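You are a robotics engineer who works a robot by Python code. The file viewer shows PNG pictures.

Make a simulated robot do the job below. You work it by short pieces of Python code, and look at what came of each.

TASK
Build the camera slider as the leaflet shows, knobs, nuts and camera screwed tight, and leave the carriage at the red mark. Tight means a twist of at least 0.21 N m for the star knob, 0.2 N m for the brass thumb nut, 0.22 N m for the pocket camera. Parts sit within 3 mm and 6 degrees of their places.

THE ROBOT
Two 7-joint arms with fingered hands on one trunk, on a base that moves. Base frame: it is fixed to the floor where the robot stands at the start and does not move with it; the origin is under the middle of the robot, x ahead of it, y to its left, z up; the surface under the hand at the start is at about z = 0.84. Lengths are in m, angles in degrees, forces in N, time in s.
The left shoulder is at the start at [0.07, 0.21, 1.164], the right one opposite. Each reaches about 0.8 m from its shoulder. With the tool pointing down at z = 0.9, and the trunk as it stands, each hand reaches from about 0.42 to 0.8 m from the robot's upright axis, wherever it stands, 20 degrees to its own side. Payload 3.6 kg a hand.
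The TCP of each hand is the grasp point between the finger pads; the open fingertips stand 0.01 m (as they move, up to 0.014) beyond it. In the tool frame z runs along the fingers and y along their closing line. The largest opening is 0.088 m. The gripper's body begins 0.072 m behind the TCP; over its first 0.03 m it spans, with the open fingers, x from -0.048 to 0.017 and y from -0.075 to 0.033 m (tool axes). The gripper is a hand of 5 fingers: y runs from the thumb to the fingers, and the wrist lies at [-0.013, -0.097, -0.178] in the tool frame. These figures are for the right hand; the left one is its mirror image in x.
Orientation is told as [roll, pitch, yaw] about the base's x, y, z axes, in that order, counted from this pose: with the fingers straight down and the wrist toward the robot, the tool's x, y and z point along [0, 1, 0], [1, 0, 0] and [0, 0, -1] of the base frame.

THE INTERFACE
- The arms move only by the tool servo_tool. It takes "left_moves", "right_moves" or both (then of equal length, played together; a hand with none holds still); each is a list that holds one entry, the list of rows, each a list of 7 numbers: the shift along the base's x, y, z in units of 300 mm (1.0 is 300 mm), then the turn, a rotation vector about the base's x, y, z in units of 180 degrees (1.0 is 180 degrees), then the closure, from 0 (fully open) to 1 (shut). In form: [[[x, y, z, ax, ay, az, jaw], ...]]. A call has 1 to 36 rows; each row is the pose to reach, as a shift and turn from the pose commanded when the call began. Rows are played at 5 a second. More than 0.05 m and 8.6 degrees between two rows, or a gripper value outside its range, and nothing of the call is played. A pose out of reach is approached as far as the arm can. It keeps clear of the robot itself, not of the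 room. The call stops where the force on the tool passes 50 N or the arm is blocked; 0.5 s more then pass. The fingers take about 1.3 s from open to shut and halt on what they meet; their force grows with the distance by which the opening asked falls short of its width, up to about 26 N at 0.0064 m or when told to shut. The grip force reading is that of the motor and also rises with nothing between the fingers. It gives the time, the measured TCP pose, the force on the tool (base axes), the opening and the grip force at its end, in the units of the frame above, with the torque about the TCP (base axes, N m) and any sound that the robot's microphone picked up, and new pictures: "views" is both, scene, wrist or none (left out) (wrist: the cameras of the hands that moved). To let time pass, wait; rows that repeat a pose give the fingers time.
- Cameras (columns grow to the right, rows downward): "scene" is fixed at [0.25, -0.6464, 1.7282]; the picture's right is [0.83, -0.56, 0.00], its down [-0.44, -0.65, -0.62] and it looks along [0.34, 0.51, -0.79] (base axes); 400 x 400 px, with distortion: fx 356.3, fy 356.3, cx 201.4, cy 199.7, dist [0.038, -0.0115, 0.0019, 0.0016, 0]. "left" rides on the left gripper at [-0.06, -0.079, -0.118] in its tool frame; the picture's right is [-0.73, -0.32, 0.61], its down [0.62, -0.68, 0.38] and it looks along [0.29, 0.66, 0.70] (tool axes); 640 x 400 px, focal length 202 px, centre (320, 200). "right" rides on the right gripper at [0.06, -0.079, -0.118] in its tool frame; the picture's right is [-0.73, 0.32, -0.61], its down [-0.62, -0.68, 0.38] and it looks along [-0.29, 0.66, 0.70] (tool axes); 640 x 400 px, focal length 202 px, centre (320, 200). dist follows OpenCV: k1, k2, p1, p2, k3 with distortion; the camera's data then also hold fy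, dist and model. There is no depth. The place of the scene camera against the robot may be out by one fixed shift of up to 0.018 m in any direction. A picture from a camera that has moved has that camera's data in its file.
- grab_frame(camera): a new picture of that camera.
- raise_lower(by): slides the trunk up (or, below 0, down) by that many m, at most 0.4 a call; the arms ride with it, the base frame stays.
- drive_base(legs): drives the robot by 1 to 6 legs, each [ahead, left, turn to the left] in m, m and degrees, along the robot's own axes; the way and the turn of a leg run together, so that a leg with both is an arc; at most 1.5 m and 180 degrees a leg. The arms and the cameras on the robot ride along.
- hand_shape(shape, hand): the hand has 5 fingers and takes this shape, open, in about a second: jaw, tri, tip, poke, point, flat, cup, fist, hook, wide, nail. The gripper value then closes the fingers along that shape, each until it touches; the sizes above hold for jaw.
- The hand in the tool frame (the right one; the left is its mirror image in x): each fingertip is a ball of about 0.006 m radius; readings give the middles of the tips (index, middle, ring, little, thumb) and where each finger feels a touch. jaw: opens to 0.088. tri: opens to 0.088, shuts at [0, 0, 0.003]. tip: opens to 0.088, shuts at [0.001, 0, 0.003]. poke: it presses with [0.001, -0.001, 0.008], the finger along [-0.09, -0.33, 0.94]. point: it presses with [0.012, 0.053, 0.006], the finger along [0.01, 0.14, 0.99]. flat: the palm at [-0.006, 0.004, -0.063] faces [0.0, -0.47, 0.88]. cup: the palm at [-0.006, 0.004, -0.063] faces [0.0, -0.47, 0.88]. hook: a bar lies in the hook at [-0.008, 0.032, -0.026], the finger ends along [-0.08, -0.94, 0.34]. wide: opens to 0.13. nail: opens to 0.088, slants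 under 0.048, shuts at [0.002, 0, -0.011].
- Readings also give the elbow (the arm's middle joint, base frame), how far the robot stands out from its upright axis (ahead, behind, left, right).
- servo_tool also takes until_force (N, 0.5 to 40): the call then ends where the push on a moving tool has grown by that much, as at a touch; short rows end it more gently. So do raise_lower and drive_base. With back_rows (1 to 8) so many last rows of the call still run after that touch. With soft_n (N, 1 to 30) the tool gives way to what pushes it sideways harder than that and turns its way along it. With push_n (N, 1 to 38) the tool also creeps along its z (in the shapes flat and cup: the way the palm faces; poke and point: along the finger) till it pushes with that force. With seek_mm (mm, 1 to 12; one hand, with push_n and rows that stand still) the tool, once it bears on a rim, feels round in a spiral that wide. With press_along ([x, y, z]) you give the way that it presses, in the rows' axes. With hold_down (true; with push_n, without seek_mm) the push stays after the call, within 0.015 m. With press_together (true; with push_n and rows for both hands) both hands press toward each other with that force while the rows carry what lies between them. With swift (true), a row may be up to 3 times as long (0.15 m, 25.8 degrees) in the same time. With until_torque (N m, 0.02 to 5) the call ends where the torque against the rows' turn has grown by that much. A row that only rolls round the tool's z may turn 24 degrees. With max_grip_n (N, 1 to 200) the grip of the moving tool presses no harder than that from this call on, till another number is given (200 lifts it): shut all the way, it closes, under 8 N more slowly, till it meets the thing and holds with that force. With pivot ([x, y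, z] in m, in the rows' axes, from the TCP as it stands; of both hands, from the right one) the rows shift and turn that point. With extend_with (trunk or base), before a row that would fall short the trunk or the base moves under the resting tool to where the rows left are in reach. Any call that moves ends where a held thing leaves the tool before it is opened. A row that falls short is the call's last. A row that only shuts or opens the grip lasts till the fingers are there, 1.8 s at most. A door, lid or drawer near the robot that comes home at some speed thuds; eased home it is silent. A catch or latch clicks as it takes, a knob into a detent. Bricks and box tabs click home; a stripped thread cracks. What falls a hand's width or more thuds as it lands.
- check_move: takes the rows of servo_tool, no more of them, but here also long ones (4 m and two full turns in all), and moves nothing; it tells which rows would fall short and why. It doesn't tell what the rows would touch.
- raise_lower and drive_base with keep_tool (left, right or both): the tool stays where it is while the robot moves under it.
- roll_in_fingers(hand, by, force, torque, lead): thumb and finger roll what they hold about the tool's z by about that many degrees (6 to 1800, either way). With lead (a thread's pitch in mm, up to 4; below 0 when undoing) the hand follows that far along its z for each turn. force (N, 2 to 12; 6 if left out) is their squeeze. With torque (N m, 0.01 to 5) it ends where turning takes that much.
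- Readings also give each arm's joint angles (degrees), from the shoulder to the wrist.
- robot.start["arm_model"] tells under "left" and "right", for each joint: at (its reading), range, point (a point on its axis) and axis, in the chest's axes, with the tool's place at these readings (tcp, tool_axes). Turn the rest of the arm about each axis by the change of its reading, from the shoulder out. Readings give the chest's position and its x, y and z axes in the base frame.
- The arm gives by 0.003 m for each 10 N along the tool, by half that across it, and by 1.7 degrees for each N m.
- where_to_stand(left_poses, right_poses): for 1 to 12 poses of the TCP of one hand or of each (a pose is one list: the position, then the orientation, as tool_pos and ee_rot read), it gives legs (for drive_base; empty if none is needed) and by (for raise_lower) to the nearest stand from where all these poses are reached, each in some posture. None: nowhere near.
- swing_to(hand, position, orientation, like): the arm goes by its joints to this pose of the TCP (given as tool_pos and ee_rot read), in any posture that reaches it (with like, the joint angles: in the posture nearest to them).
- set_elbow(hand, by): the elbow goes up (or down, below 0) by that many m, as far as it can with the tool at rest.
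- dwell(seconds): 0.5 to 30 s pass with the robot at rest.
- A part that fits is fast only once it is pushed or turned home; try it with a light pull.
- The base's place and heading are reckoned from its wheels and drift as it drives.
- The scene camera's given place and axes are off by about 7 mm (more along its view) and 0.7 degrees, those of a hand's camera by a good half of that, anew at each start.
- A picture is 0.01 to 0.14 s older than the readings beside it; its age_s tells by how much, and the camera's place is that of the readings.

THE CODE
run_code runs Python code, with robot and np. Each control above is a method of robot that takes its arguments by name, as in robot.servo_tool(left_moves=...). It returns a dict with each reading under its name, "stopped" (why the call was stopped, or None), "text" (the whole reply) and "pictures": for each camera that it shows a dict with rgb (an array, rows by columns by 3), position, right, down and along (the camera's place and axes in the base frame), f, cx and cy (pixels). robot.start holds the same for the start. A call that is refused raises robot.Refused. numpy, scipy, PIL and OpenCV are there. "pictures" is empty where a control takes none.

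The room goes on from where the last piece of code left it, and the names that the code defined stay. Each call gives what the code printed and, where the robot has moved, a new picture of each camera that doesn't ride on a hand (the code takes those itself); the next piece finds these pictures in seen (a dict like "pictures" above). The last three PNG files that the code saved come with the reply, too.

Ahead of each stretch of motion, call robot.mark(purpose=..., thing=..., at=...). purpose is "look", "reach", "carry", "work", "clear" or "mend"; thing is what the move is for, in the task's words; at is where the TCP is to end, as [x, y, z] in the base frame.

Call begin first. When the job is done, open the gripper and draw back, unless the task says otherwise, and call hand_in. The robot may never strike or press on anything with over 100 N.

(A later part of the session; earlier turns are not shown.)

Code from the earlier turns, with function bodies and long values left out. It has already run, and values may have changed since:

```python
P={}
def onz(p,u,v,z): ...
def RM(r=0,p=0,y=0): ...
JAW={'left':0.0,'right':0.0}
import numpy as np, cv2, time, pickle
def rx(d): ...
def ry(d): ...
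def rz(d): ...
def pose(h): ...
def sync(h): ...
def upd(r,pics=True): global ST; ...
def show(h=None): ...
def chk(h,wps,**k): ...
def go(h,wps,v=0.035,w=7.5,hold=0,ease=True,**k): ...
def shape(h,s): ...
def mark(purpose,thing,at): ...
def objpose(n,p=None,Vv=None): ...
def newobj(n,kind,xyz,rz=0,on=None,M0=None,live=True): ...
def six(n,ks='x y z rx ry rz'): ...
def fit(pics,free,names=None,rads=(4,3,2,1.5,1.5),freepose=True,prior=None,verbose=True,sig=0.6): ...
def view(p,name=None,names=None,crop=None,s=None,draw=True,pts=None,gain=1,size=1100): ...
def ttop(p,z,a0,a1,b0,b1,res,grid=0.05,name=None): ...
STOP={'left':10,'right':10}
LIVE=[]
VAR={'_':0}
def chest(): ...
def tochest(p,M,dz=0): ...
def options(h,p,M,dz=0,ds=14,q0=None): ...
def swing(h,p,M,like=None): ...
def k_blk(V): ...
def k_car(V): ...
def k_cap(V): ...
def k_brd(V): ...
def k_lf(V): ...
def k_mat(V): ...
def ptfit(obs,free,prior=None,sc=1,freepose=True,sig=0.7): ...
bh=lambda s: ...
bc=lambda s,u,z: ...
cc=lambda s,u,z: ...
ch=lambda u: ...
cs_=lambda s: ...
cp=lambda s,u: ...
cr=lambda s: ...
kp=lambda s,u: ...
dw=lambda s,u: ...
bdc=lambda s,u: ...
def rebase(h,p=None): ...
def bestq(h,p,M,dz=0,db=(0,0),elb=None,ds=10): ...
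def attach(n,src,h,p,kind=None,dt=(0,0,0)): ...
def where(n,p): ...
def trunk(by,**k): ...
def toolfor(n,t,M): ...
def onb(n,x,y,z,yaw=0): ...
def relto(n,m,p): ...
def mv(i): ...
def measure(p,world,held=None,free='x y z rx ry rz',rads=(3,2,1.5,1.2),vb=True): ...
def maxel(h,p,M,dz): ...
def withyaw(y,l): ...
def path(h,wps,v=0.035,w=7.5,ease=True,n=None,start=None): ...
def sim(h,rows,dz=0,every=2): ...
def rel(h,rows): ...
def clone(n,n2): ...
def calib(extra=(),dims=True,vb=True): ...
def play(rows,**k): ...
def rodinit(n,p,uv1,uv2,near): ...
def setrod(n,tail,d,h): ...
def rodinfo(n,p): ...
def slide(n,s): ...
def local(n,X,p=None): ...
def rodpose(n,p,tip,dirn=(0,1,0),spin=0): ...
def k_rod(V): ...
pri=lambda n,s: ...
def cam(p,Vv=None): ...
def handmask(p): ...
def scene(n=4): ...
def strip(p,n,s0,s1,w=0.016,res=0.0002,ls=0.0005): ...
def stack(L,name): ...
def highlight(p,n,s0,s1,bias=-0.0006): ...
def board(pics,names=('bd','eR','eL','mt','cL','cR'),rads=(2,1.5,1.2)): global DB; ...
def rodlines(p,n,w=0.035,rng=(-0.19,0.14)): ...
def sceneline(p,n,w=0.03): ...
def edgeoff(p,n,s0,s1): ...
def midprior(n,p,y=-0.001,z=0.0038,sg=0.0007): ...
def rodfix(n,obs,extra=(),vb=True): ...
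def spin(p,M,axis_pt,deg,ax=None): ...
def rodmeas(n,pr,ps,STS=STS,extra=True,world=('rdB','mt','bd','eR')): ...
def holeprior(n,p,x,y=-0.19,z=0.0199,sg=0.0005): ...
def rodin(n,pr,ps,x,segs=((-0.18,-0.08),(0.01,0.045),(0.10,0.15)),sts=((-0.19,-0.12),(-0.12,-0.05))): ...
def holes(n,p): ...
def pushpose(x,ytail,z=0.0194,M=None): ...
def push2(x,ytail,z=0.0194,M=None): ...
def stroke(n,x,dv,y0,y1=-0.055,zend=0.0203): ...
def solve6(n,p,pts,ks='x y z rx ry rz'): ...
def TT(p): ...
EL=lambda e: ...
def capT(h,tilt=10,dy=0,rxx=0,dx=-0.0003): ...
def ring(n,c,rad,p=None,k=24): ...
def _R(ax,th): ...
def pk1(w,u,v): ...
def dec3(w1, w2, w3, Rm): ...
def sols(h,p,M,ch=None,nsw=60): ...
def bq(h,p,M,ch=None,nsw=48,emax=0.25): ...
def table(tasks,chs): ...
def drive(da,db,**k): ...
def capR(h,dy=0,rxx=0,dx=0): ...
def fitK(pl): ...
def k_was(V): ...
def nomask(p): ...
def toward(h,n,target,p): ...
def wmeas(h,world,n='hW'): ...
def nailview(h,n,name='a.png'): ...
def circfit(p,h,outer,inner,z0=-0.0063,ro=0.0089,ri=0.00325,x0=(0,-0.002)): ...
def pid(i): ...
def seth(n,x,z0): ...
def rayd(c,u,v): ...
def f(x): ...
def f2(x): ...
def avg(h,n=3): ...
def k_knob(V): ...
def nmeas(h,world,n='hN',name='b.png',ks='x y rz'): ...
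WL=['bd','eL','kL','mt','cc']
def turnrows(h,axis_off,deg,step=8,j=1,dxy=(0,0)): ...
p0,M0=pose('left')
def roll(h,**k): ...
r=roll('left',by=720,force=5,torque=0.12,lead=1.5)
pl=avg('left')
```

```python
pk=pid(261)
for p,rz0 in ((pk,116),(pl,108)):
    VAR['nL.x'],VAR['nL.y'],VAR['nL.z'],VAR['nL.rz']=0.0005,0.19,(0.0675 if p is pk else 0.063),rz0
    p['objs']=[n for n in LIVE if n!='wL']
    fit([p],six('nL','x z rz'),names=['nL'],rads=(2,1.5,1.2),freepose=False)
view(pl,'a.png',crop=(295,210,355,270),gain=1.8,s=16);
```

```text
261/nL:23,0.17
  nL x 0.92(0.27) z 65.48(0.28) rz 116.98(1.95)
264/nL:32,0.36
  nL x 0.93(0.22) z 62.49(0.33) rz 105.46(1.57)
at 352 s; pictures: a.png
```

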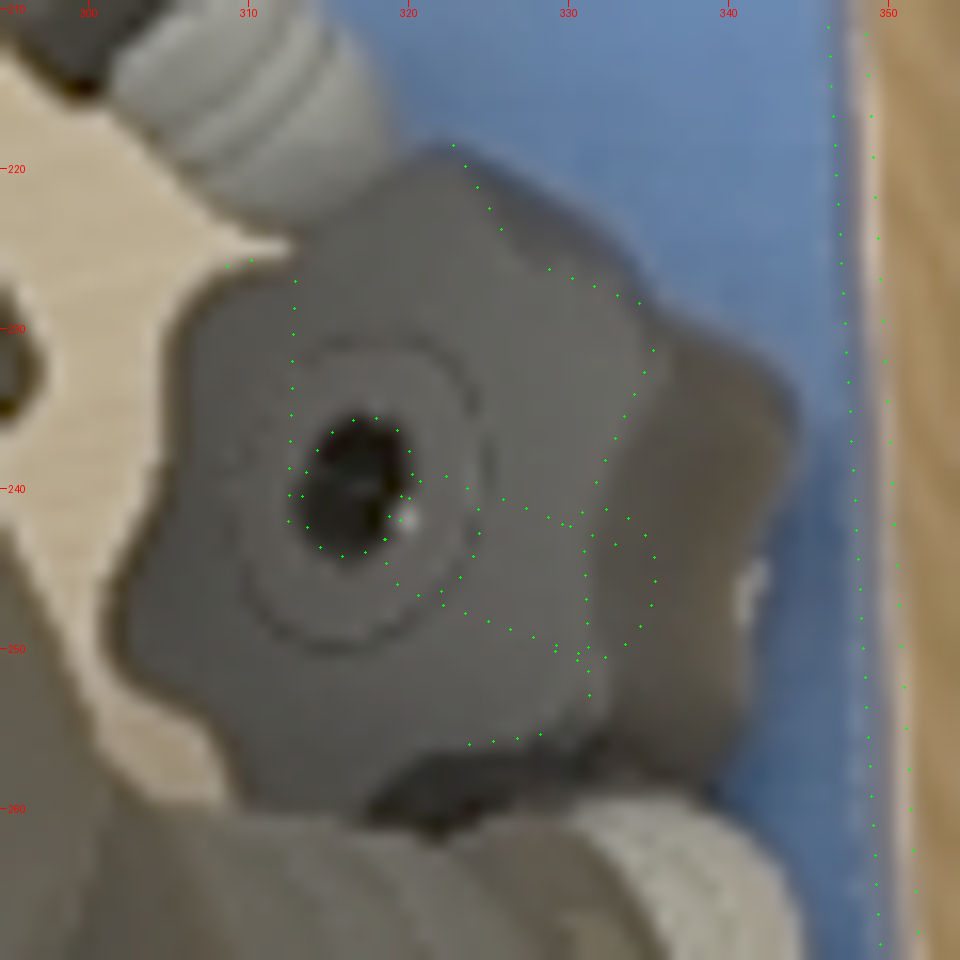

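```python
r=roll('left',by=400,force=7,torque=0.27,lead=1.5)
print(r['text'][:1500])
pl=avg('left'); measure(pl,WL)
view(pl,'a.png',crop=(275,190,365,280),gain=1.6,draw=False);
```

```text
left t 423.0 rd [0.4715 0.0697 0.9213] [-0.2 -0.1 45.5] cmd [0.4715 0.0697 0.9213] [-0.2 -0.1 45.5] F [ 0.4  0.5 -0.2] T [-0.02  0.01  0.02] w 0.0482 ff 0.1 q [73, 75, -116, 121, 21, -70, 119] elb [0.23 0.19 1.27]
STOPPED: it turns too hard, or the strokes slip, at about 0.17 N m
  > fingers rolled: 389.0 | strokes: 12 | stopped: it turns too hard, or the strokes slip, at about 0.17 N m
['t: 423.0', 'fingers rolled: 389.0', 'strokes: 12', 'stopped: it turns too hard, or the strokes slip, at about 0.17 N m']
t: 423.0
left_tool_pos: [0.4565, 0.137, 0.9213]
left_ee_rot: [-0.2, -0.1, 53.8]
left_ft_force: [0.3, 0.5, -0.2]
left_ft_torque: [-0.02, 0.01, 0.02]
left_grip_width: 0.0482
left_finger_force: 0.1
left_shape: tip
left_fingertips: [[-0.0007, 0.0293, 0.0034], [0.0082, -0.0031, -0.0401], [0.0213, -0.0057, -0.0478], [0.0298, -0.0074, -0.0522], [-0.0005, -0.0311, 0.0018]]
left_joint angles: [73.2, 75.3, -116.5, 120.8, 21.4, -69.8, 118.9]
left_elbow: [0.2004, 0.2184, 1.2704]
right_tool_pos: [0.7837, -0.4596, 0.9083]
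right_ee_rot: [0.2, 0.0, 25.8]
right_ft_force: [0.0, -0.9, -0.6]
right_ft_torque: [0.0, 0.01, -0.01]
right_grip_width: 0.0703
right_finger_force: 0.0
right_shape: nail
right_fingertips: [[-0.0004, 0.0406, 0.0023], [-0.0078, -0.0018, -0.0405], [-0.0215, -0.0057, -0.0464], [-0.0309, -0.0068, -0.0515], [-0.0001, -0.0422, 0.0026]]
right_joint angles: [81.2, 38.5, -121.8, 66.6, 79.0, -17.3, 27.4]
right_elbow: [0.4872, -0.6315, 1.2557]
trunk travel left (down, up): [-0.848, 0.092]
robot x, y, heading: [0.1146, -0.2994, 8.7]
stands out: [0.685, 0.267, 0.571, 0.455]
chest position: [0.1197, -0.3006, 1.3124]
chest axes: [[0.9884, 0.1517, -0.0028], [-0.1517, 0.9884, -0.0003], [0.0027, 0.0008, 1.0]]
fingers rolled: 389.0
strokes: 12
stopped: it turns too hard, or the strokes slip, at about 0.17 N m
267/bd:49,0.48 267/cc:3,0.42 267/eL:71,0.43 267/kL:25,0.39 267/mt:143,0.08
  l89 x -0.42(0.14) y -0.46(0.17) z -0.31(0.20) rx 0.00(0.05) ry -0.05(0.06) rz 0.02(0.06)
at 423 s; pictures: scene, a.png
```

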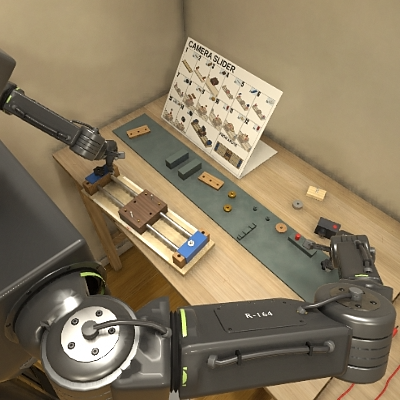

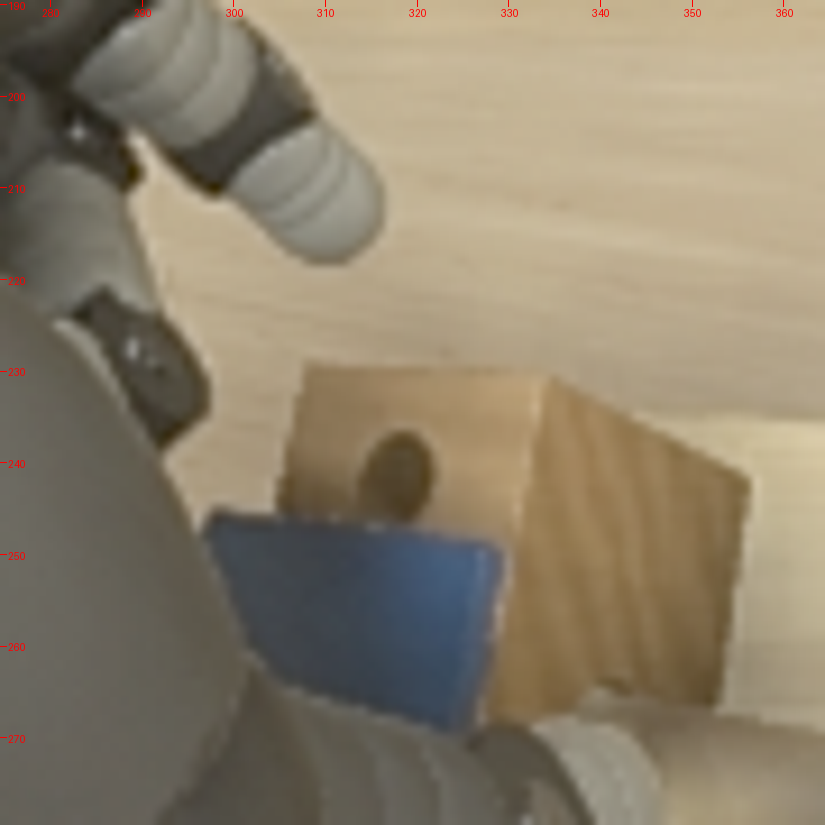

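```python
view(pl,'a.png',draw=False,gain=1.2)
ps=scene(); ps['objs']=list(LIVE)
view(ps,'b.png',crop=(60,120,240,300),draw=True)
print({k:round(VAR[k],4) for k in six('bd')})
```

```text
{'bd.x': 0.4656, 'bd.y': -0.1166, 'bd.z': 0.8614, 'bd.rx': 0.0, 'bd.ry': 0.0, 'bd.rz': 0.1607}
at 423 s; pictures: a.png, b.png
```

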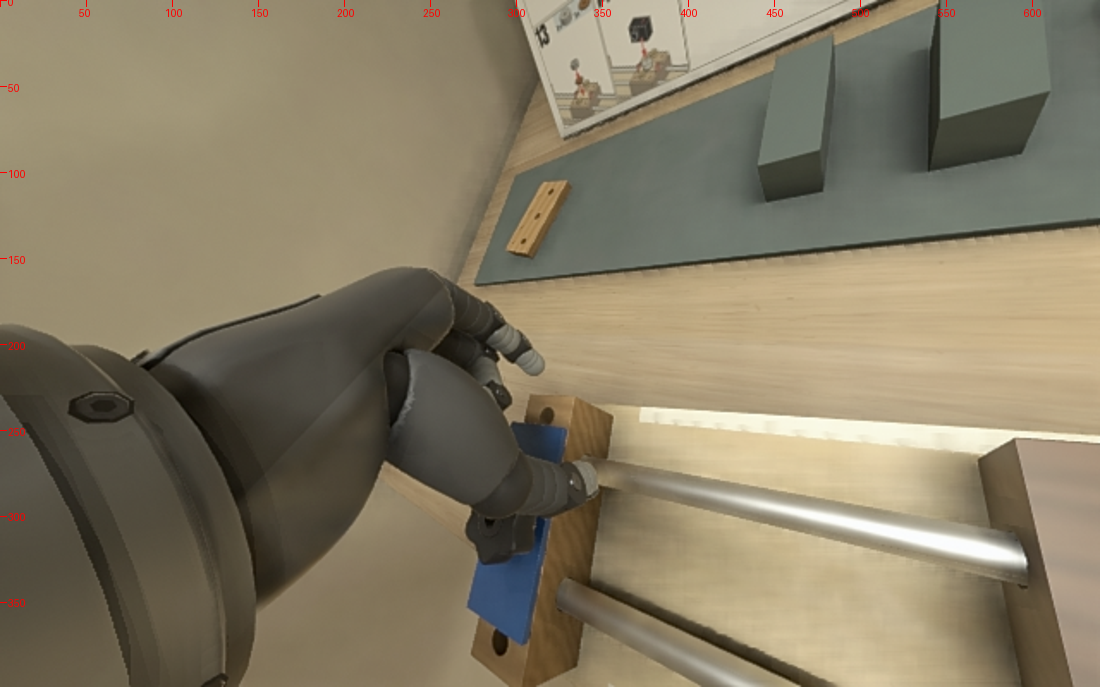

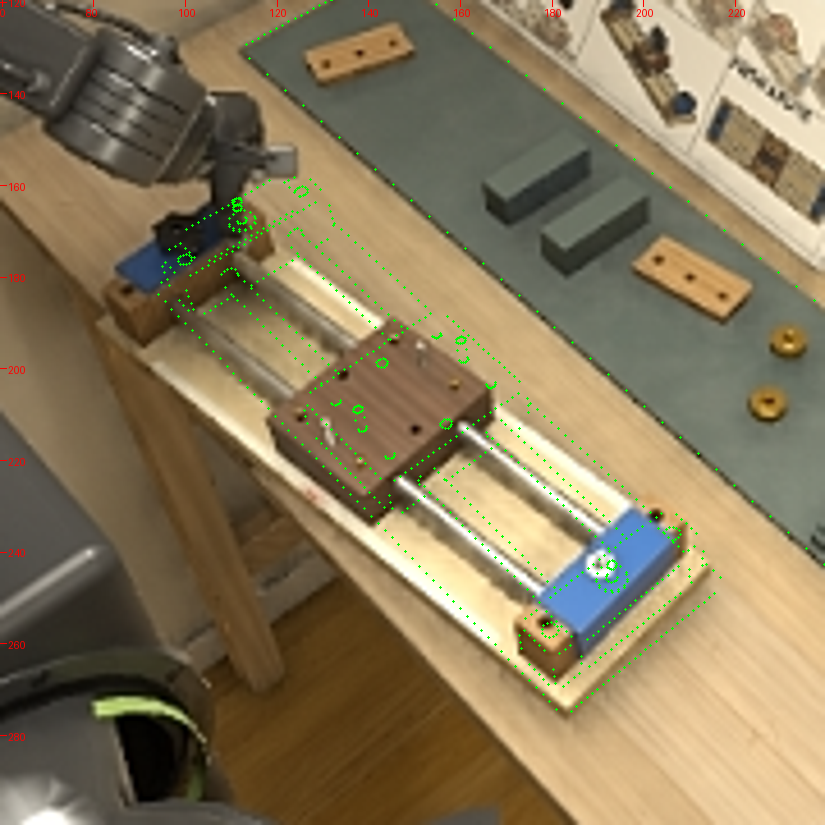

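```python
for k in six('nL'): pass
VAR['nL.x'],VAR['nL.y'],VAR['nL.z']=0.0009,0.19,0.0625
# rough start from three features in the scene picture
A_=onz(cam(ps),190.5,242.5,0.906); B_=onz(cam(ps),86.8,183,0.9012); C_=onz(cam(ps),178.5,255.3,0.9012)
print(A_,B_,C_)
d=B_-C_; ang=np.degrees(np.arctan2(d[1],d[0]))-90; print(ang)
VAR['bd.rz']=ang; cen=A_+rz(ang)@np.array([0,0.19,0]); VAR['bd.x'],VAR['bd.y']=cen[0],cen[1]
VAR['l%d.x'%STOP['left']]=0
measure(pl,['mt'],free='x z rx rz')
pl['objs']=list(LIVE); ps['objs']=list(LIVE)
fit([ps],six('bd','x y rz'),names=['bd','eL','eR','kR','kL'],rads=(3,2,1.5),freepose=False)
fit([pl,ps],six('bd','x y rz'),names=['bd','eL','eR','kR','mt'],rads=(4,3,2,1.5))
fit([pl,ps],six('cc','y')+six('kL','x y rz'),names=['cc','kL'],rads=(4,3,2,1.5),freepose=False)
view(pl,'a.png',gain=1.2); view(ps,'b.png',crop=(60,120,240,300))
```

```text
[ 0.46655327 -0.29559336  0.906     ] [0.3750812  0.07596216 0.9012    ] [ 0.42013895 -0.30125319  0.9012    ]
6.811613330760366
267/mt:143,0.08
  l89 x -0.49(0.33) y -0.20(0.66) z -0.09(0.49) rx -0.03(0.07) ry -0.02(0.08) rz -0.01(0.07)
268/bd:140,0.21 268/eL:81,0.24 268/eR:50,0.20 268/kL:28,0.23 268/kR:52,0.08
  bd x 444.76(0.22) y -107.66(0.19) rz 6.73(0.07)
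267/bd:64,0.37 267/eL:192,0.20 267/mt:144,0.09 268/bd:140,0.25 268/eL:81,0.23 268/eR:49,0.15 268/kR:52,0.11 268/mt:142,0.34
  bd x 444.91(0.17) y -107.42(0.19) rz 6.75(0.05)
267/cc:143,0.40 267/kL:81,0.17 268/cc:181,0.21 268/kL:28,0.29
  cc y -2.10(0.04)
  kL x 0.81(0.11) y 190.41(0.29) rz 178.99(0.50)
at 423 s; pictures: a.png, b.png
```

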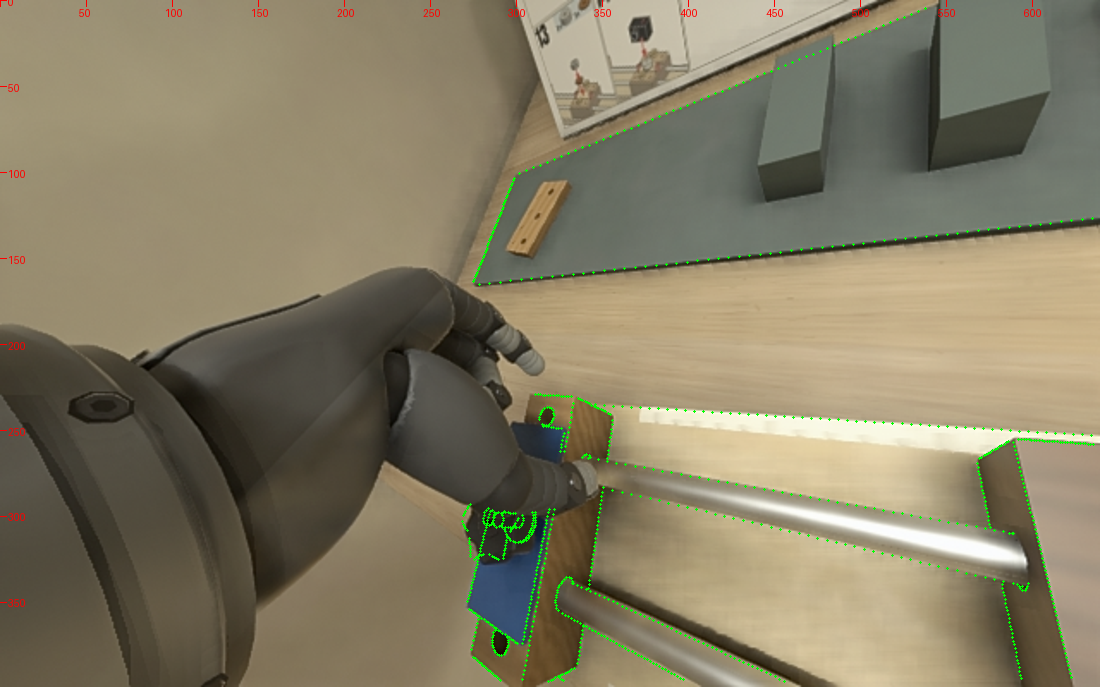

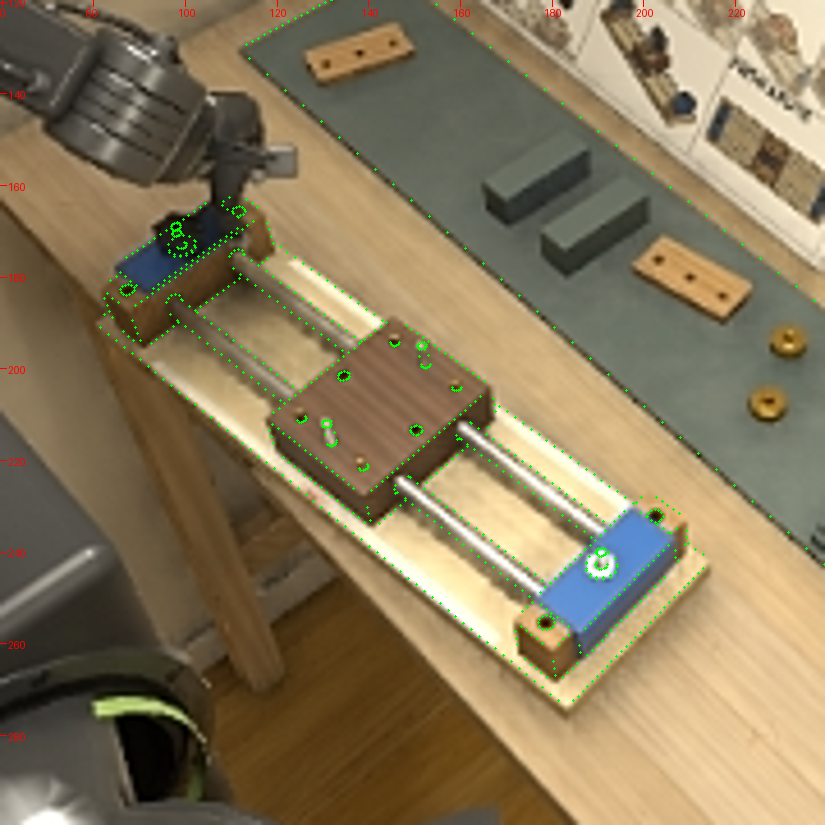

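```python
rebase('left',pl)
kn=objpose('nL')[0]; print(kn)
for y in (20,10,0,-20): print(y,bq('left',kn,RM(0,0,y)))
ML=RM(0,0,5)
p0,M0=pose('left')
tN=kn+[0,0,-0.0035]
wl=[(p0+[0,0,0.022],M0,0.4),(tN+[0,0,0.035],ML,0.2)]
print(chk('left',wl+[(tN,ML,0.4)]))
mark('mend','star knob',tN)
r=go('left',wl,v=0.025)
r=shape('left','tri')
pl=avg('left'); measure(pl,WL)
fit([pl],six('nL','x y rz'),names=['nL'],rads=(2,1.5,1.2),freepose=False)
view(pl,'a.png',crop=(290,200,400,310),gain=1.6)
```

```text
rebase left [-0.7 -1.6 -0.6] [ 0.   -0.09 -0.12]
[0.42346905 0.08136462 0.92391757]
20 (18, [-35, 46, 14, 125, 21, -61, 42], [0.04, 0.12, 1.12])
10 (20, [-42, 102, -13, 124, -2, -37, 111], [0.2, 0.2, 1.33])
0 (22, [-32, 100, -22, 121, -3, -28, 102], [0.18, 0.2, 1.33])
-20 (28, [-11, 97, -40, 116, 18, -9, 61], [0.16, 0.2, 1.32])
every row is in reach
left fingertips at the last pose, as now bent (base frame): [[0.436, 0.15, 0.916], [0.402, 0.15, 0.96], [0.396, 0.162, 0.967], [0.393, 0.17, 0.972], [0.377, 0.136, 0.918]]
left t 425.5 rd [0.4239 0.0823 0.9561] [0.2 0.  5.3] cmd [0.4235 0.0814 0.9554] [0. 0. 5.] F [0.1 0.9 0.1] T [-0.02  0.01 -0.03] w 0.0717 ff 0.1 q [73, 98, -114, 128, 20, -36, 73] elb [0.12 0.2  1.3 ]
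271/bd:104,0.31 271/cc:369,0.27 271/eL:225,0.13 271/kL:106,0.28 271/mt:93,0.27
  l90 x -0.37(0.07) y -0.40(0.10) z -0.48(0.15) rx 0.04(0.05) ry -0.09(0.04) rz 0.06(0.02)
271/nL:31,0.31
  nL x 0.30(0.22) y 189.31(0.22) rz 109.46(2.09)
at 426 s; pictures: scene, a.png
```

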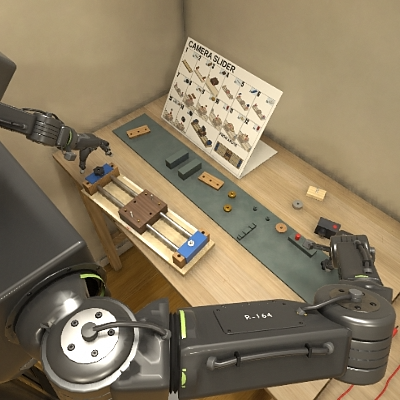

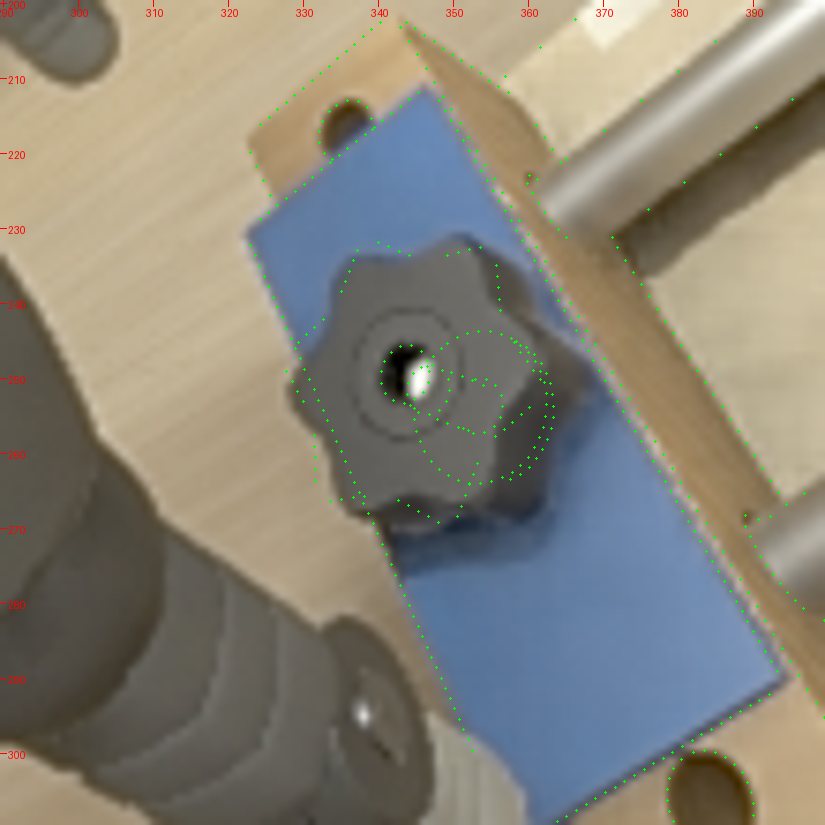

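```python
VAR['nL.x'],VAR['nL.y'],VAR['nL.z'],VAR['nL.rz']=0.0007,0.19,0.0615,135
pl['objs']=[n for n in LIVE if n!='wL']
fit([pl],six('nL','y z rz'),names=['nL'],rads=(2.5,1.5,1.2),freepose=False)
view(pl,'a.png',crop=(315,220,375,280),gain=1.6,s=14)
rebase('left',pl)
kn=objpose('nL')[0]; tN=kn+[0,0,-0.003]
r=go('left',[(tN+[0,0,0.015],ML,0.42),(tN,ML,0.52)],v=0.01,until_force=3,views='wrist')
pl=avg('left'); measure(pl,WL)
nailview('left','nL','b.png'); print(r['left_fingertips'])
```

```text
271/nL:57,0.12
  nL y 189.52(0.16) z 61.73(0.24) rz 123.28(0.71)
rebase left [ 0.9  0.1 -0.8] [0.2  0.01 0.26]
left t 428.4 rd [0.4225 0.0818 0.9202] [0.1 0.  5. ] cmd [0.4233 0.0809 0.9202] [0. 0. 5.] F [0.3 0.7 0. ] T [ 0.01 -0.   -0.01] w 0.0404 ff 0.0 q [71, 94, -119, 123, 10, -34, 84] elb [0.14 0.2  1.3 ]
275/bd:100,0.36 275/cc:312,0.33 275/eL:225,0.11 275/kL:76,0.45 275/mt:90,0.22
  l91 x -0.94(0.05) y -0.50(0.08) z 0.41(0.13) rx 0.04(0.06) ry -0.02(0.04) rz 0.03(0.03)
tool [0.4227 0.08   0.9204] obj in tool [ 0.9  0.7 -2.7] tips [[-7.4, 27.4, 2.8], [0.1, -26.3, 2.1]] touch []
[[-0.0074, 0.0274, 0.0028], [0.0066, 0.0249, 0.0032], [0.0213, -0.0057, -0.0478], [0.0305, -0.0064, -0.0535], [0.0001, -0.0263, 0.0021]]
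at 428 s; pictures: scene, a.png, b.png
```

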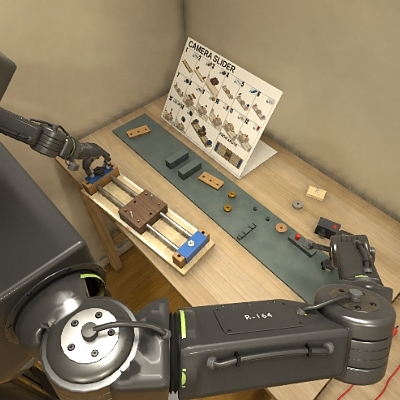

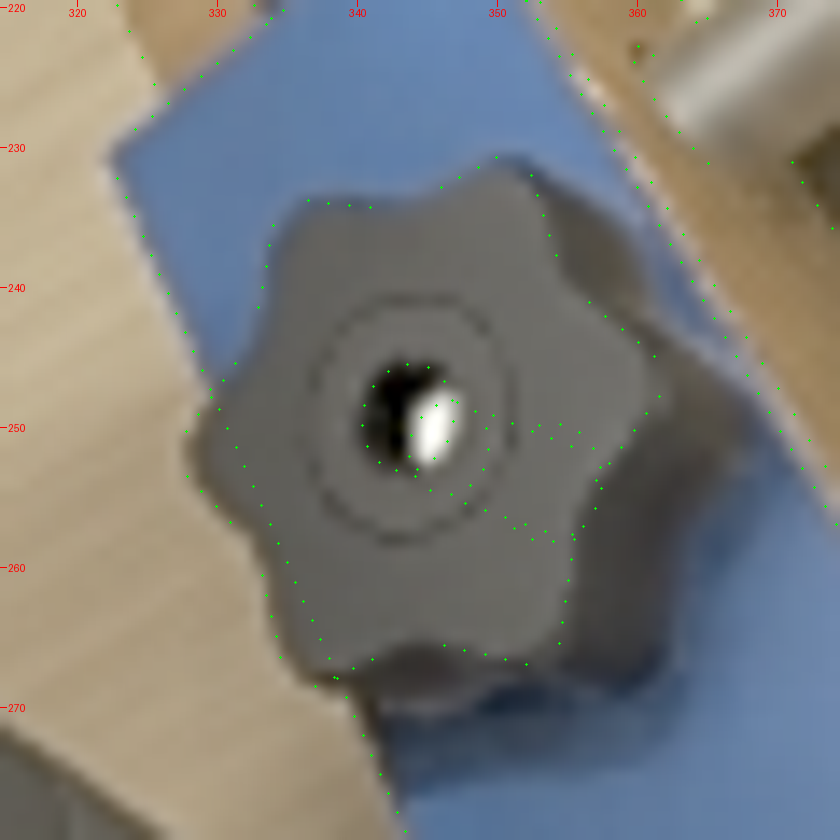

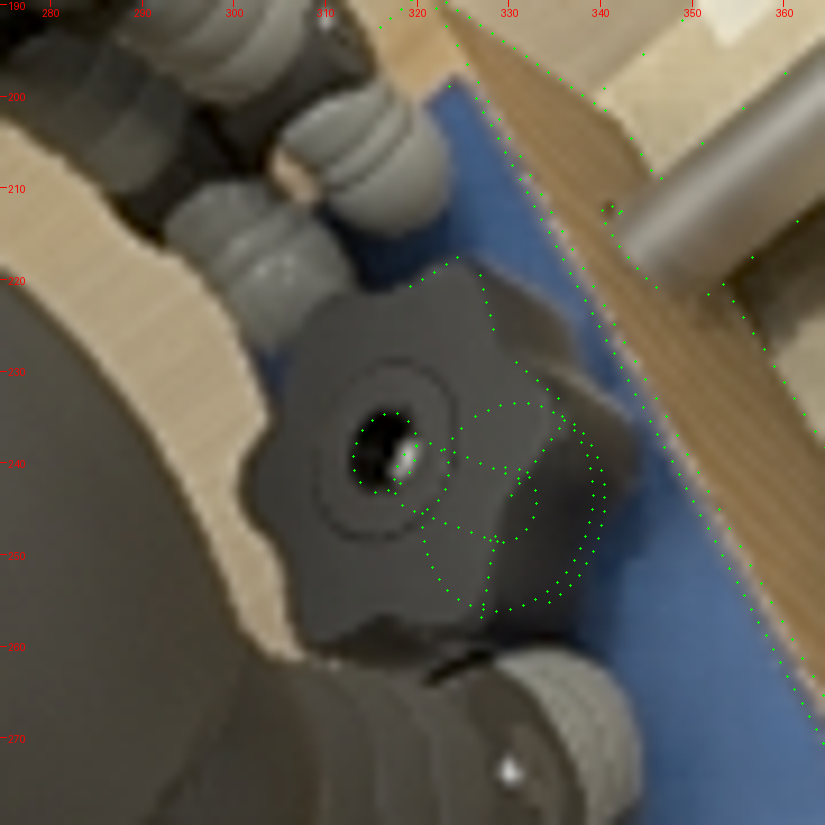

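```python
p0,M0=pose('left')
tg=p0+M0@np.array([0.0008,0,0.0006])
r=play({'left':[(tg,M0,0.58),(tg,M0,0.62),(tg,M0,1.0)]},max_grip_n=22,views='wrist')
print(r['left_fingertips'])
pl=avg('left'); measure(pl,WL); nailview('left','nL','a.png')
if r['left_finger_force']>12:
    mark('mend','board',(0.4656,0.076,tg[2]))
    p0,M0=pose('left')
    r=go('left',[(p0+[0.043,-0.005,0],rz(-6.6)@M0,1)],v=0.009,views='wrist')
    print(r['stopped'])
    ps=scene(); view(ps,'b.png',crop=(60,120,240,300),draw=False)
```

```text
left t 429.9 rd [0.422  0.0817 0.9196] [0.1 0.  5. ] cmd [0.4233 0.0817 0.9196] [0. 0. 5.] F [ 1.6  0.5 -0.1] T [0.01 0.01 0.01] w 0.0243 ff 22.0 q [71, 94, -119, 123, 9, -34, 84] elb [0.14 0.2  1.3 ]
  > left_mean force: [0.55, 0.51, -0.03] | left_touch: [[-0.0055, 0.0137, 0.004], [0.0058, 0.0141, 0.0041], -, -, [-0.0008, -0.0147, 0.0024]] | right_mean force: [-0.23, 0.1, 0.28]
[[-0.0066, 0.018, 0.004], [0.0068, 0.0179, 0.0047], [0.0213, -0.0057, -0.0478], [0.0305, -0.0064, -0.0535], [0.0003, -0.0189, 0.0029]]
279/bd:101,0.37 279/cc:303,0.36 279/eL:227,0.13 279/kL:84,0.47 279/mt:91,0.20
  l92 x -0.35(0.05) y -0.79(0.08) z 0.30(0.13) rx 0.03(0.06) ry -0.00(0.04) rz -0.04(0.03)
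tool [0.4231 0.0805 0.9198] obj in tool [ 0.3  0.2 -3.3] tips [[-6.6, 18.0, 4.0], [0.3, -18.9, 2.9]] touch [[-5.5, 13.7, 4.0], [5.8, 14.1, 4.1], [-0.8, -14.7, 2.4]]
left t 431.5 rd [0.4628 0.0812 0.9184] [-0.1  0.4 -1.4] cmd [0.4663 0.0767 0.9196] [ 0.   0.  -1.6] F [-6.8  3.1  3.1] T [ 0.03  0.06 -0.02] w 0.02 ff 22.1 q [72, 87, -116, 115, 20, -28, 72] elb [0.17 0.2  1.29]
  > left_touch: [[-0.0066, 0.0122, 0.0028], [0.0054, 0.0113, 0.0035], -, -, [0.0003, -0.0171, 0.0022]]
None
at 432 s; pictures: scene, a.png, b.png
```

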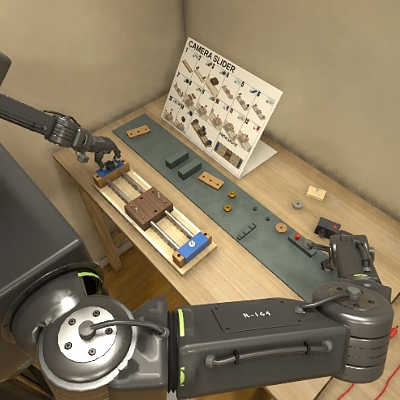

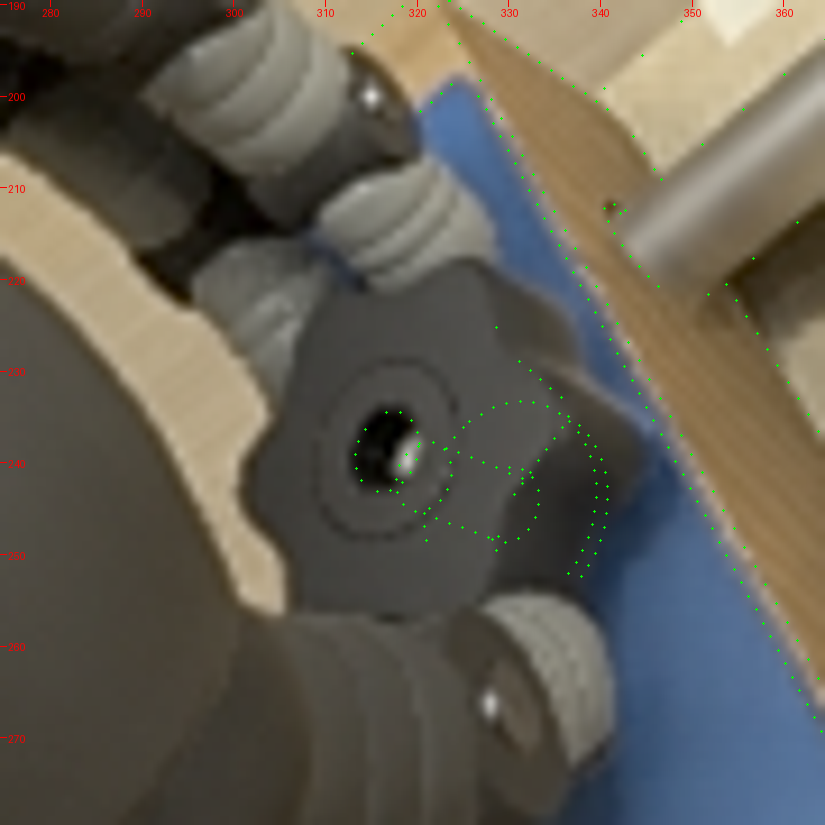

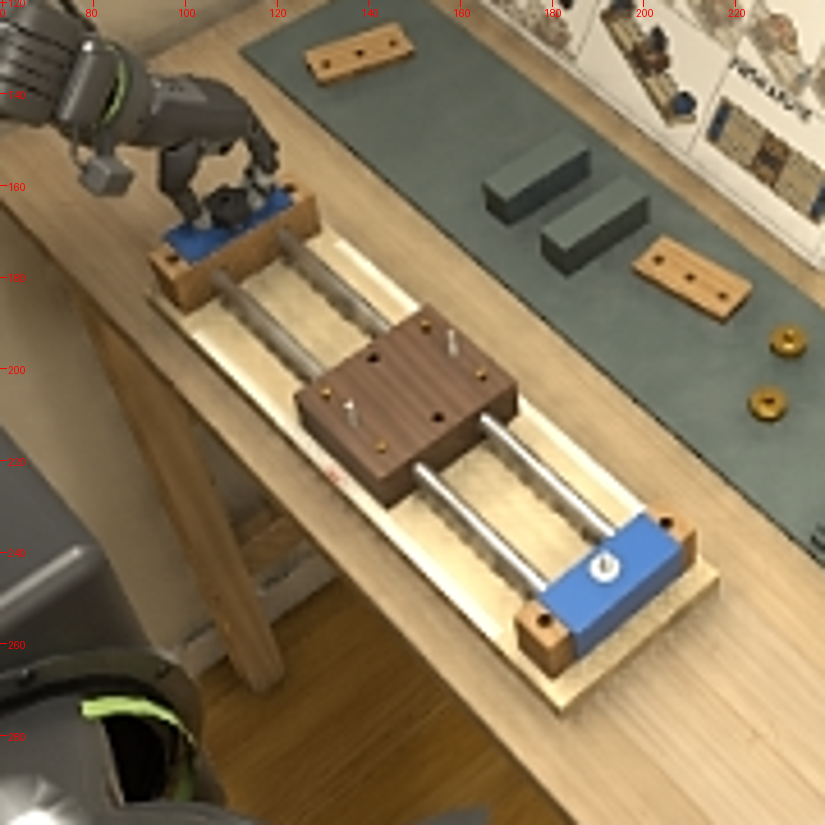

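```python
def refit_board(pics,names=('bd','eL','eR','kR','kL','mt'),rads=(4,3,2,1.5)):
    for p in pics: p['objs']=list(LIVE)
    fit(pics,six('bd','x y rz'),names=list(names),rads=rads)
VAR['bd.x'],VAR['bd.y'],VAR['bd.rz']=0.4635,-0.1075,0.9
pl=P['left']; refit_board([ps],names=('bd','eL','eR','kR')); refit_board([pl,ps],rads=(3,2,1.5))
mark('work','star knob',pose('left')[0])
p0,M0=pose('left')
p1=p0+[-0.0035,0.002,0.0005]
rows=[(p1,M0,1)]+[(p1,rz(-4*i)@M0,1) for i in range(1,19)]
r=play({'left':rows},until_torque=0.24,views='wrist')
print(r['stopped'],r['left_ft_torque'],r['left_fingertips'])
pl=avg('left'); measure(pl,WL); nailview('left','nL','a.png')
```

```text
281/bd:141,0.20 281/eL:81,0.21 281/eR:50,0.15 281/kR:51,0.08
  bd x 463.92(0.22) y -109.58(0.19) rz 1.16(0.08)
280/bd:103,0.35 280/eL:226,0.14 280/kL:92,0.53 280/mt:83,0.06 281/bd:141,0.24 281/eL:81,0.21 281/eR:51,0.11 281/kL:30,0.41 281/kR:51,0.07 281/mt:142,0.50
  bd x 464.26(0.18) y -109.56(0.18) rz 1.15(0.06)
left t 437.7 rd [0.4624 0.0804 0.9195] [ -0.3  -0.3 -72.6] cmd [0.4624 0.0804 0.9195] [ -0.3  -0.3 -72.6] F [ 0.6  0.6 -0.8] T [ 0.03 -0.    0.23] w 0.0202 ff 22.0 q [75, 80, -113, 90, 137, -44, -96] elb [0.21 0.19 1.28]
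STOPPED: stopped in row 19 (left hand): the torque grew by the amount asked; the commanded pose is now the measured one
  > left_touch: [[-0.0063, 0.0138, 0.0029], [0.0058, 0.0148, 0.0047], -, -, [-0.0007, -0.0155, 0.0017]] | stopped in row 19 (left hand): the torque grew by the amount asked; the commanded pose is now the measured one
stopped in row 19 (left hand): the torque grew by the amount asked; the commanded pose is now the measured one [0.03, 0.0, 0.23] [[-0.008, 0.0172, 0.0034], [0.0063, 0.0163, 0.0032], [0.0211, -0.0044, -0.0555], [0.0313, -0.005, -0.0602], [0.0002, -0.0176, 0.0024]]
285/bd:125,0.61 285/cc:297,0.35 285/eL:68,0.99 285/kL:118,0.18 285/mt:85,0.31
  l94 x 0.24(0.14) y 1.53(0.09) z -0.74(0.17) rx -0.05(0.03) ry 0.00(0.05) rz 0.33(0.04)
tool [0.464  0.0804 0.9187] obj in tool [-2.9 -0.4 -4.5] tips [[-8.0, 17.2, 3.4], [0.2, -17.6, 2.4]] touch [[-6.3, 13.8, 2.9], [5.8, 14.8, 4.7], [-0.7, -15.5, 1.7]]
at 438 s; pictures: scene, a.png
```

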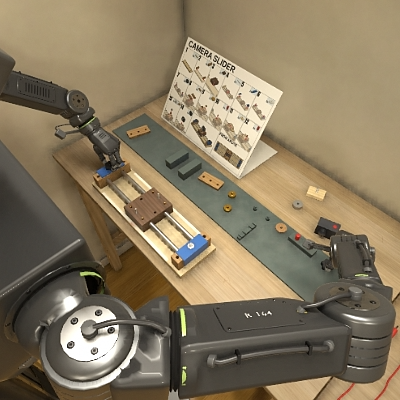

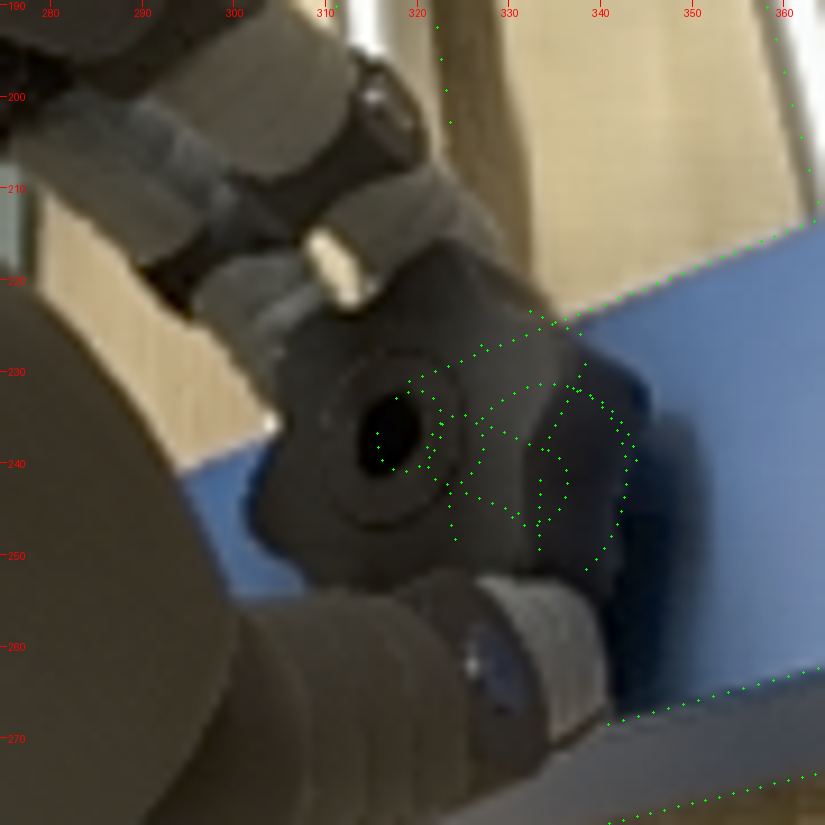

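```python
p0,M0=pose('left')
rows=[(p0,rz(-3*i)@M0,1) for i in range(1,9)]
print(robot.check_move(left_moves=[rel('left',rows)])['text'][:200] if False else '')
r=play({'left':rows},until_torque=0.07,views='wrist')
print(r['stopped'],r['left_ft_torque'],r['left_fingertips'])
pl=avg('left'); view(pl,'a.png',crop=(275,190,365,280),gain=2,draw=False);
```

```text
left t 440.5 rd [0.4625 0.0809 0.9196] [ -0.3  -0.2 -91.9] cmd [0.4625 0.0809 0.9196] [ -0.3  -0.2 -91.9] F [ 0.7 -0.  -0.2] T [ 0.03 -0.01  0.29] w 0.0201 ff 21.6 q [74, 74, -110, 83, 135, -58, -109] elb [0.24 0.19 1.27]
STOPPED: stopped in row 8 (left hand): the torque grew by the amount asked; the commanded pose is now the measured one
  > left_touch: [[-0.0064, 0.0146, 0.0028], [0.005, 0.0146, 0.0041], -, -, [-0.0012, -0.0156, 0.0014]] | stopped in row 8 (left hand): the torque grew by the amount asked; the commanded pose is now the measured one
stopped in row 8 (left hand): the torque grew by the amount asked; the commanded pose is now the measured one [0.03, -0.01, 0.29] [[-0.008, 0.0172, 0.0034], [0.0063, 0.0163, 0.0032], [0.0211, -0.0044, -0.0555], [0.0313, -0.005, -0.0602], [-0.0012, -0.0182, 0.0022]]
at 441 s; pictures: scene, a.png
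```

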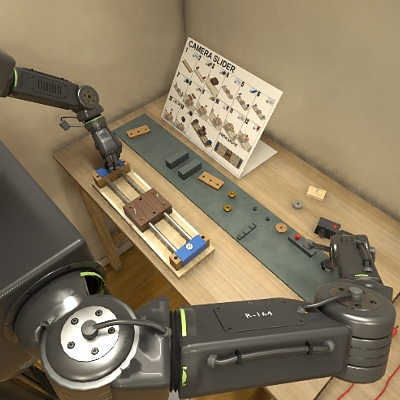

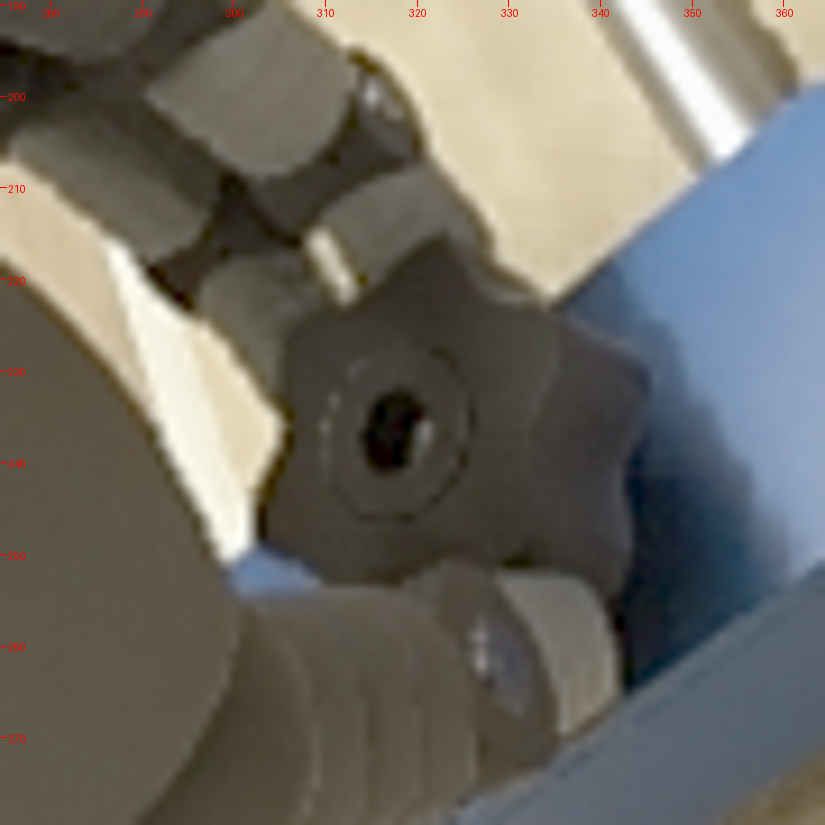

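```python
pl=avg('left'); ps=scene(); refit_board([ps],names=('bd','eL','eR','kR')); refit_board([pl,ps],rads=(3,2,1.5))
chs=[(0.075,-0.312,z) for z in (1.21,1.26,1.31,1.36,1.40)]
cx,cy=objpose('bd')[0][:2]
tasks=[('s1 pick','left',(0.655,0.20,0.852),RM(0,0,72)),('s1 pick l','left',(0.655,0.20,0.852),RM(-10,0,72)),
('s1 put','left',(cx-0.04,cy,0.905),RM(0,0,0)),('s1 put l','left',(cx-0.04,cy,0.905),RM(-10,0,0)),
('s2 pick len','left',(0.68,-0.135,0.852),RM(0,0,100)),('s2 pick len l','left',(0.68,-0.135,0.852),RM(-12,0,100)),
('s2 put len','left',(cx+0.04,cy,0.905),RM(0,0,-90)),('s2 put len l','left',(cx+0.04,cy,0.905),RM(-12,0,-90)),
('s2 pick R','right',(0.68,-0.135,0.852),RM(0,0,10)),('s2 put R','right',(cx+0.04,cy,0.905),RM(0,0,180)),
('s2 pick L','left',(0.68,-0.135,0.852),RM(0,0,10)),('s2 put L','left',(cx+0.04,cy,0.905),RM(0,0,-180)),
('s2 pick R100','right',(0.68,-0.135,0.852),RM(0,0,100))]
tasks+=[('near %d'%y,h,(cx-0.04,cy,0.915),RM(0,0,y)) for h,ys in (('left',(30,0,-30,-60,-90,-120,-150)),('right',(160,130,100,70,40,10))) for y in ys]
tasks+=[('Rstud %d'%y,'right',(0.468,-0.30,0.925),RM(0,0,y)) for y in (170,150,120,90,60,30)]
table(tasks,chs)
```

```text
293/bd:142,0.16 293/eL:82,0.16 293/eR:53,0.16 293/kR:53,0.10
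  bd x 458.57(0.22) y -111.19(0.19) rz -0.49(0.07)
292/bd:151,0.50 292/eL:121,0.30 292/eR:109,0.33 292/kL:153,0.29 292/kR:41,0.13 292/mt:70,0.17 293/bd:142,0.13 293/eL:82,0.18 293/eR:53,0.18 293/kL:29,0.35 293/kR:53,0.10 293/mt:143,0.36
  bd x 458.67(0.18) y -111.16(0.18) rz -0.56(0.05)
s1 pick          l  22  27  31   -   -
s1 pick l        l  27  31  36  18   -
s1 put           l   -   2  10  19  27
s1 put l         l   -   3  11  21  29
s2 pick len      l   -   -   -   -   -
s2 pick len l    l   1   3   -   -   -
s2 put len       l  33  37  40  41  41
s2 put len l     l  27  30  32  32  31
s2 pick R        r   -   -   -   -   -
s2 put R         r   -   -   -   -   -
s2 pick L        l  28  32  36  40  39
s2 put L         l   1   3   4   7   8
s2 pick R100     r   -   -   -   -   -
near 30          l   -   -   1  11  18
near 0           l   -   1   9  17  25
near -30         l   -   5  12  21  28
near -60         l   8  13  20  28  35
near -90         l  18  23  29  37  44
near -120        l  21  25  28  30  30
near -150        l  11  14  17  18  19
near 160         r   -   -   -   -   -
near 130         r   -   -   -   -   -
near 100         r  24  23  22   -   -
near 70          r  23  24  24  23  21
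near 40          r   -   -   -   -   -
near 10          r   -   -   -   -   -
Rstud 170        r  11  13  13  12  11
Rstud 150        r  19  21  21  21  21
Rstud 120        r  33  33  34  36  37
Rstud 90         r  30  34  40  44  46
Rstud 60         r  20  24  30  38  42
Rstud 30         r  15  19  19  22  26
at 441 s; pictures: none, as the robot has not moved
```

```python
for z in (1.31,1.36,1.40):
  ch=(0.075,-0.312,z)
  for ly,lx in ((0,0),(12,0),(-12,0),(0,8),(0,-8),(12,8),(-12,8),(12,-8),(-12,-8)):
    L=ry(ly)@rx(lx)
    a=bq('left',(0.68,-0.135,0.852),RM(0,0,10)@L,ch,nsw=36); b=bq('left',(cx+0.04,cy,0.905),RM(0,0,-180)@L,ch,nsw=36)
    print(z,ly,lx,a and a[0],b)
```

```text
1.31 0 0 36 (4, [87, 25, -133, 75, -53, 76, 33], [0.42, 0.01, 1.28])
1.31 12 0 26 (7, [87, 30, -133, 75, -46, 73, 20], [0.41, 0.04, 1.28])
1.31 -12 0 45 (4, [90, 16, -142, 73, -50, 77, 41], [0.44, -0.03, 1.29])
1.31 0 8 36 (10, [92, 28, -136, 85, 123, -66, -142], [0.42, 0.03, 1.3])
1.31 0 -8 33 None
1.31 12 8 28 (13, [86, 37, -126, 85, -58, 67, 29], [0.4, 0.07, 1.27])
1.31 -12 8 44 (8, [90, 22, -135, 83, -64, 72, 50], [0.43, -0.0, 1.29])
1.31 12 -8 24 None
1.31 -12 -8 43 None
1.36 0 0 40 (7, [83, 19, -140, 66, 133, -71, -154], [0.43, -0.02, 1.3])
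1.36 12 0 31 (7, [78, 27, -129, 66, -49, 73, 17], [0.41, 0.02, 1.28])
1.36 -12 0 50 (4, [81, 14, -139, 63, -53, 76, 38], [0.43, -0.04, 1.29])
1.36 0 8 42 (13, [83, 25, -134, 77, 120, -65, -144], [0.42, 0.01, 1.31])
1.36 0 -8 38 None
1.36 12 8 33 (14, [77, 34, -123, 76, -61, 66, 25], [0.4, 0.05, 1.29])
1.36 -12 8 48 (9, [82, 20, -133, 74, -67, 71, 48], [0.43, -0.01, 1.3])
1.36 12 -8 30 (0, [79, 16, -145, 53, -30, 81, 6], [0.43, -0.03, 1.28])
1.36 -12 -8 49 None
1.4 0 0 39 (8, [75, 17, -136, 56, -49, 73, 24], [0.42, -0.03, 1.3])
1.4 12 0 32 (10, [74, 21, -136, 56, -42, 71, 10], [0.42, -0.01, 1.3])
1.4 -12 0 42 (3, [73, 12, -136, 53, -56, 78, 35], [0.42, -0.06, 1.29])
1.4 0 8 30 (15, [76, 23, -131, 68, 118, -64, -147], [0.42, 0.0, 1.31])
1.4 0 -8 41 None
1.4 12 8 14 (16, [75, 28, -130, 68, -53, 61, 19], [0.41, 0.03, 1.31])
1.4 -12 8 32 (10, [74, 18, -131, 65, -70, 71, 45], [0.42, -0.03, 1.3])
1.4 12 -8 35 None
1.4 -12 -8 45 None
at 441 s; pictures: none, as the robot has not moved
```

```python
ims=[]
for i,(a0,a1,b0,b1) in ((224,(0.645,0.715,-0.19,-0.08)),(118,(0.645,0.715,-0.19,-0.08))):
    q=pid(i); ttop(q,0.8545,a0,a1,b0,b1,0.00012,grid=0.01,name='a.png' if i==224 else 'b.png')
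ttop(pid(224),0.8545,0.60,0.71,0.16,0.24,0.00012,grid=0.01,name='c.png')
```

```text
at 441 s; pictures: a.png, b.png, c.png
```

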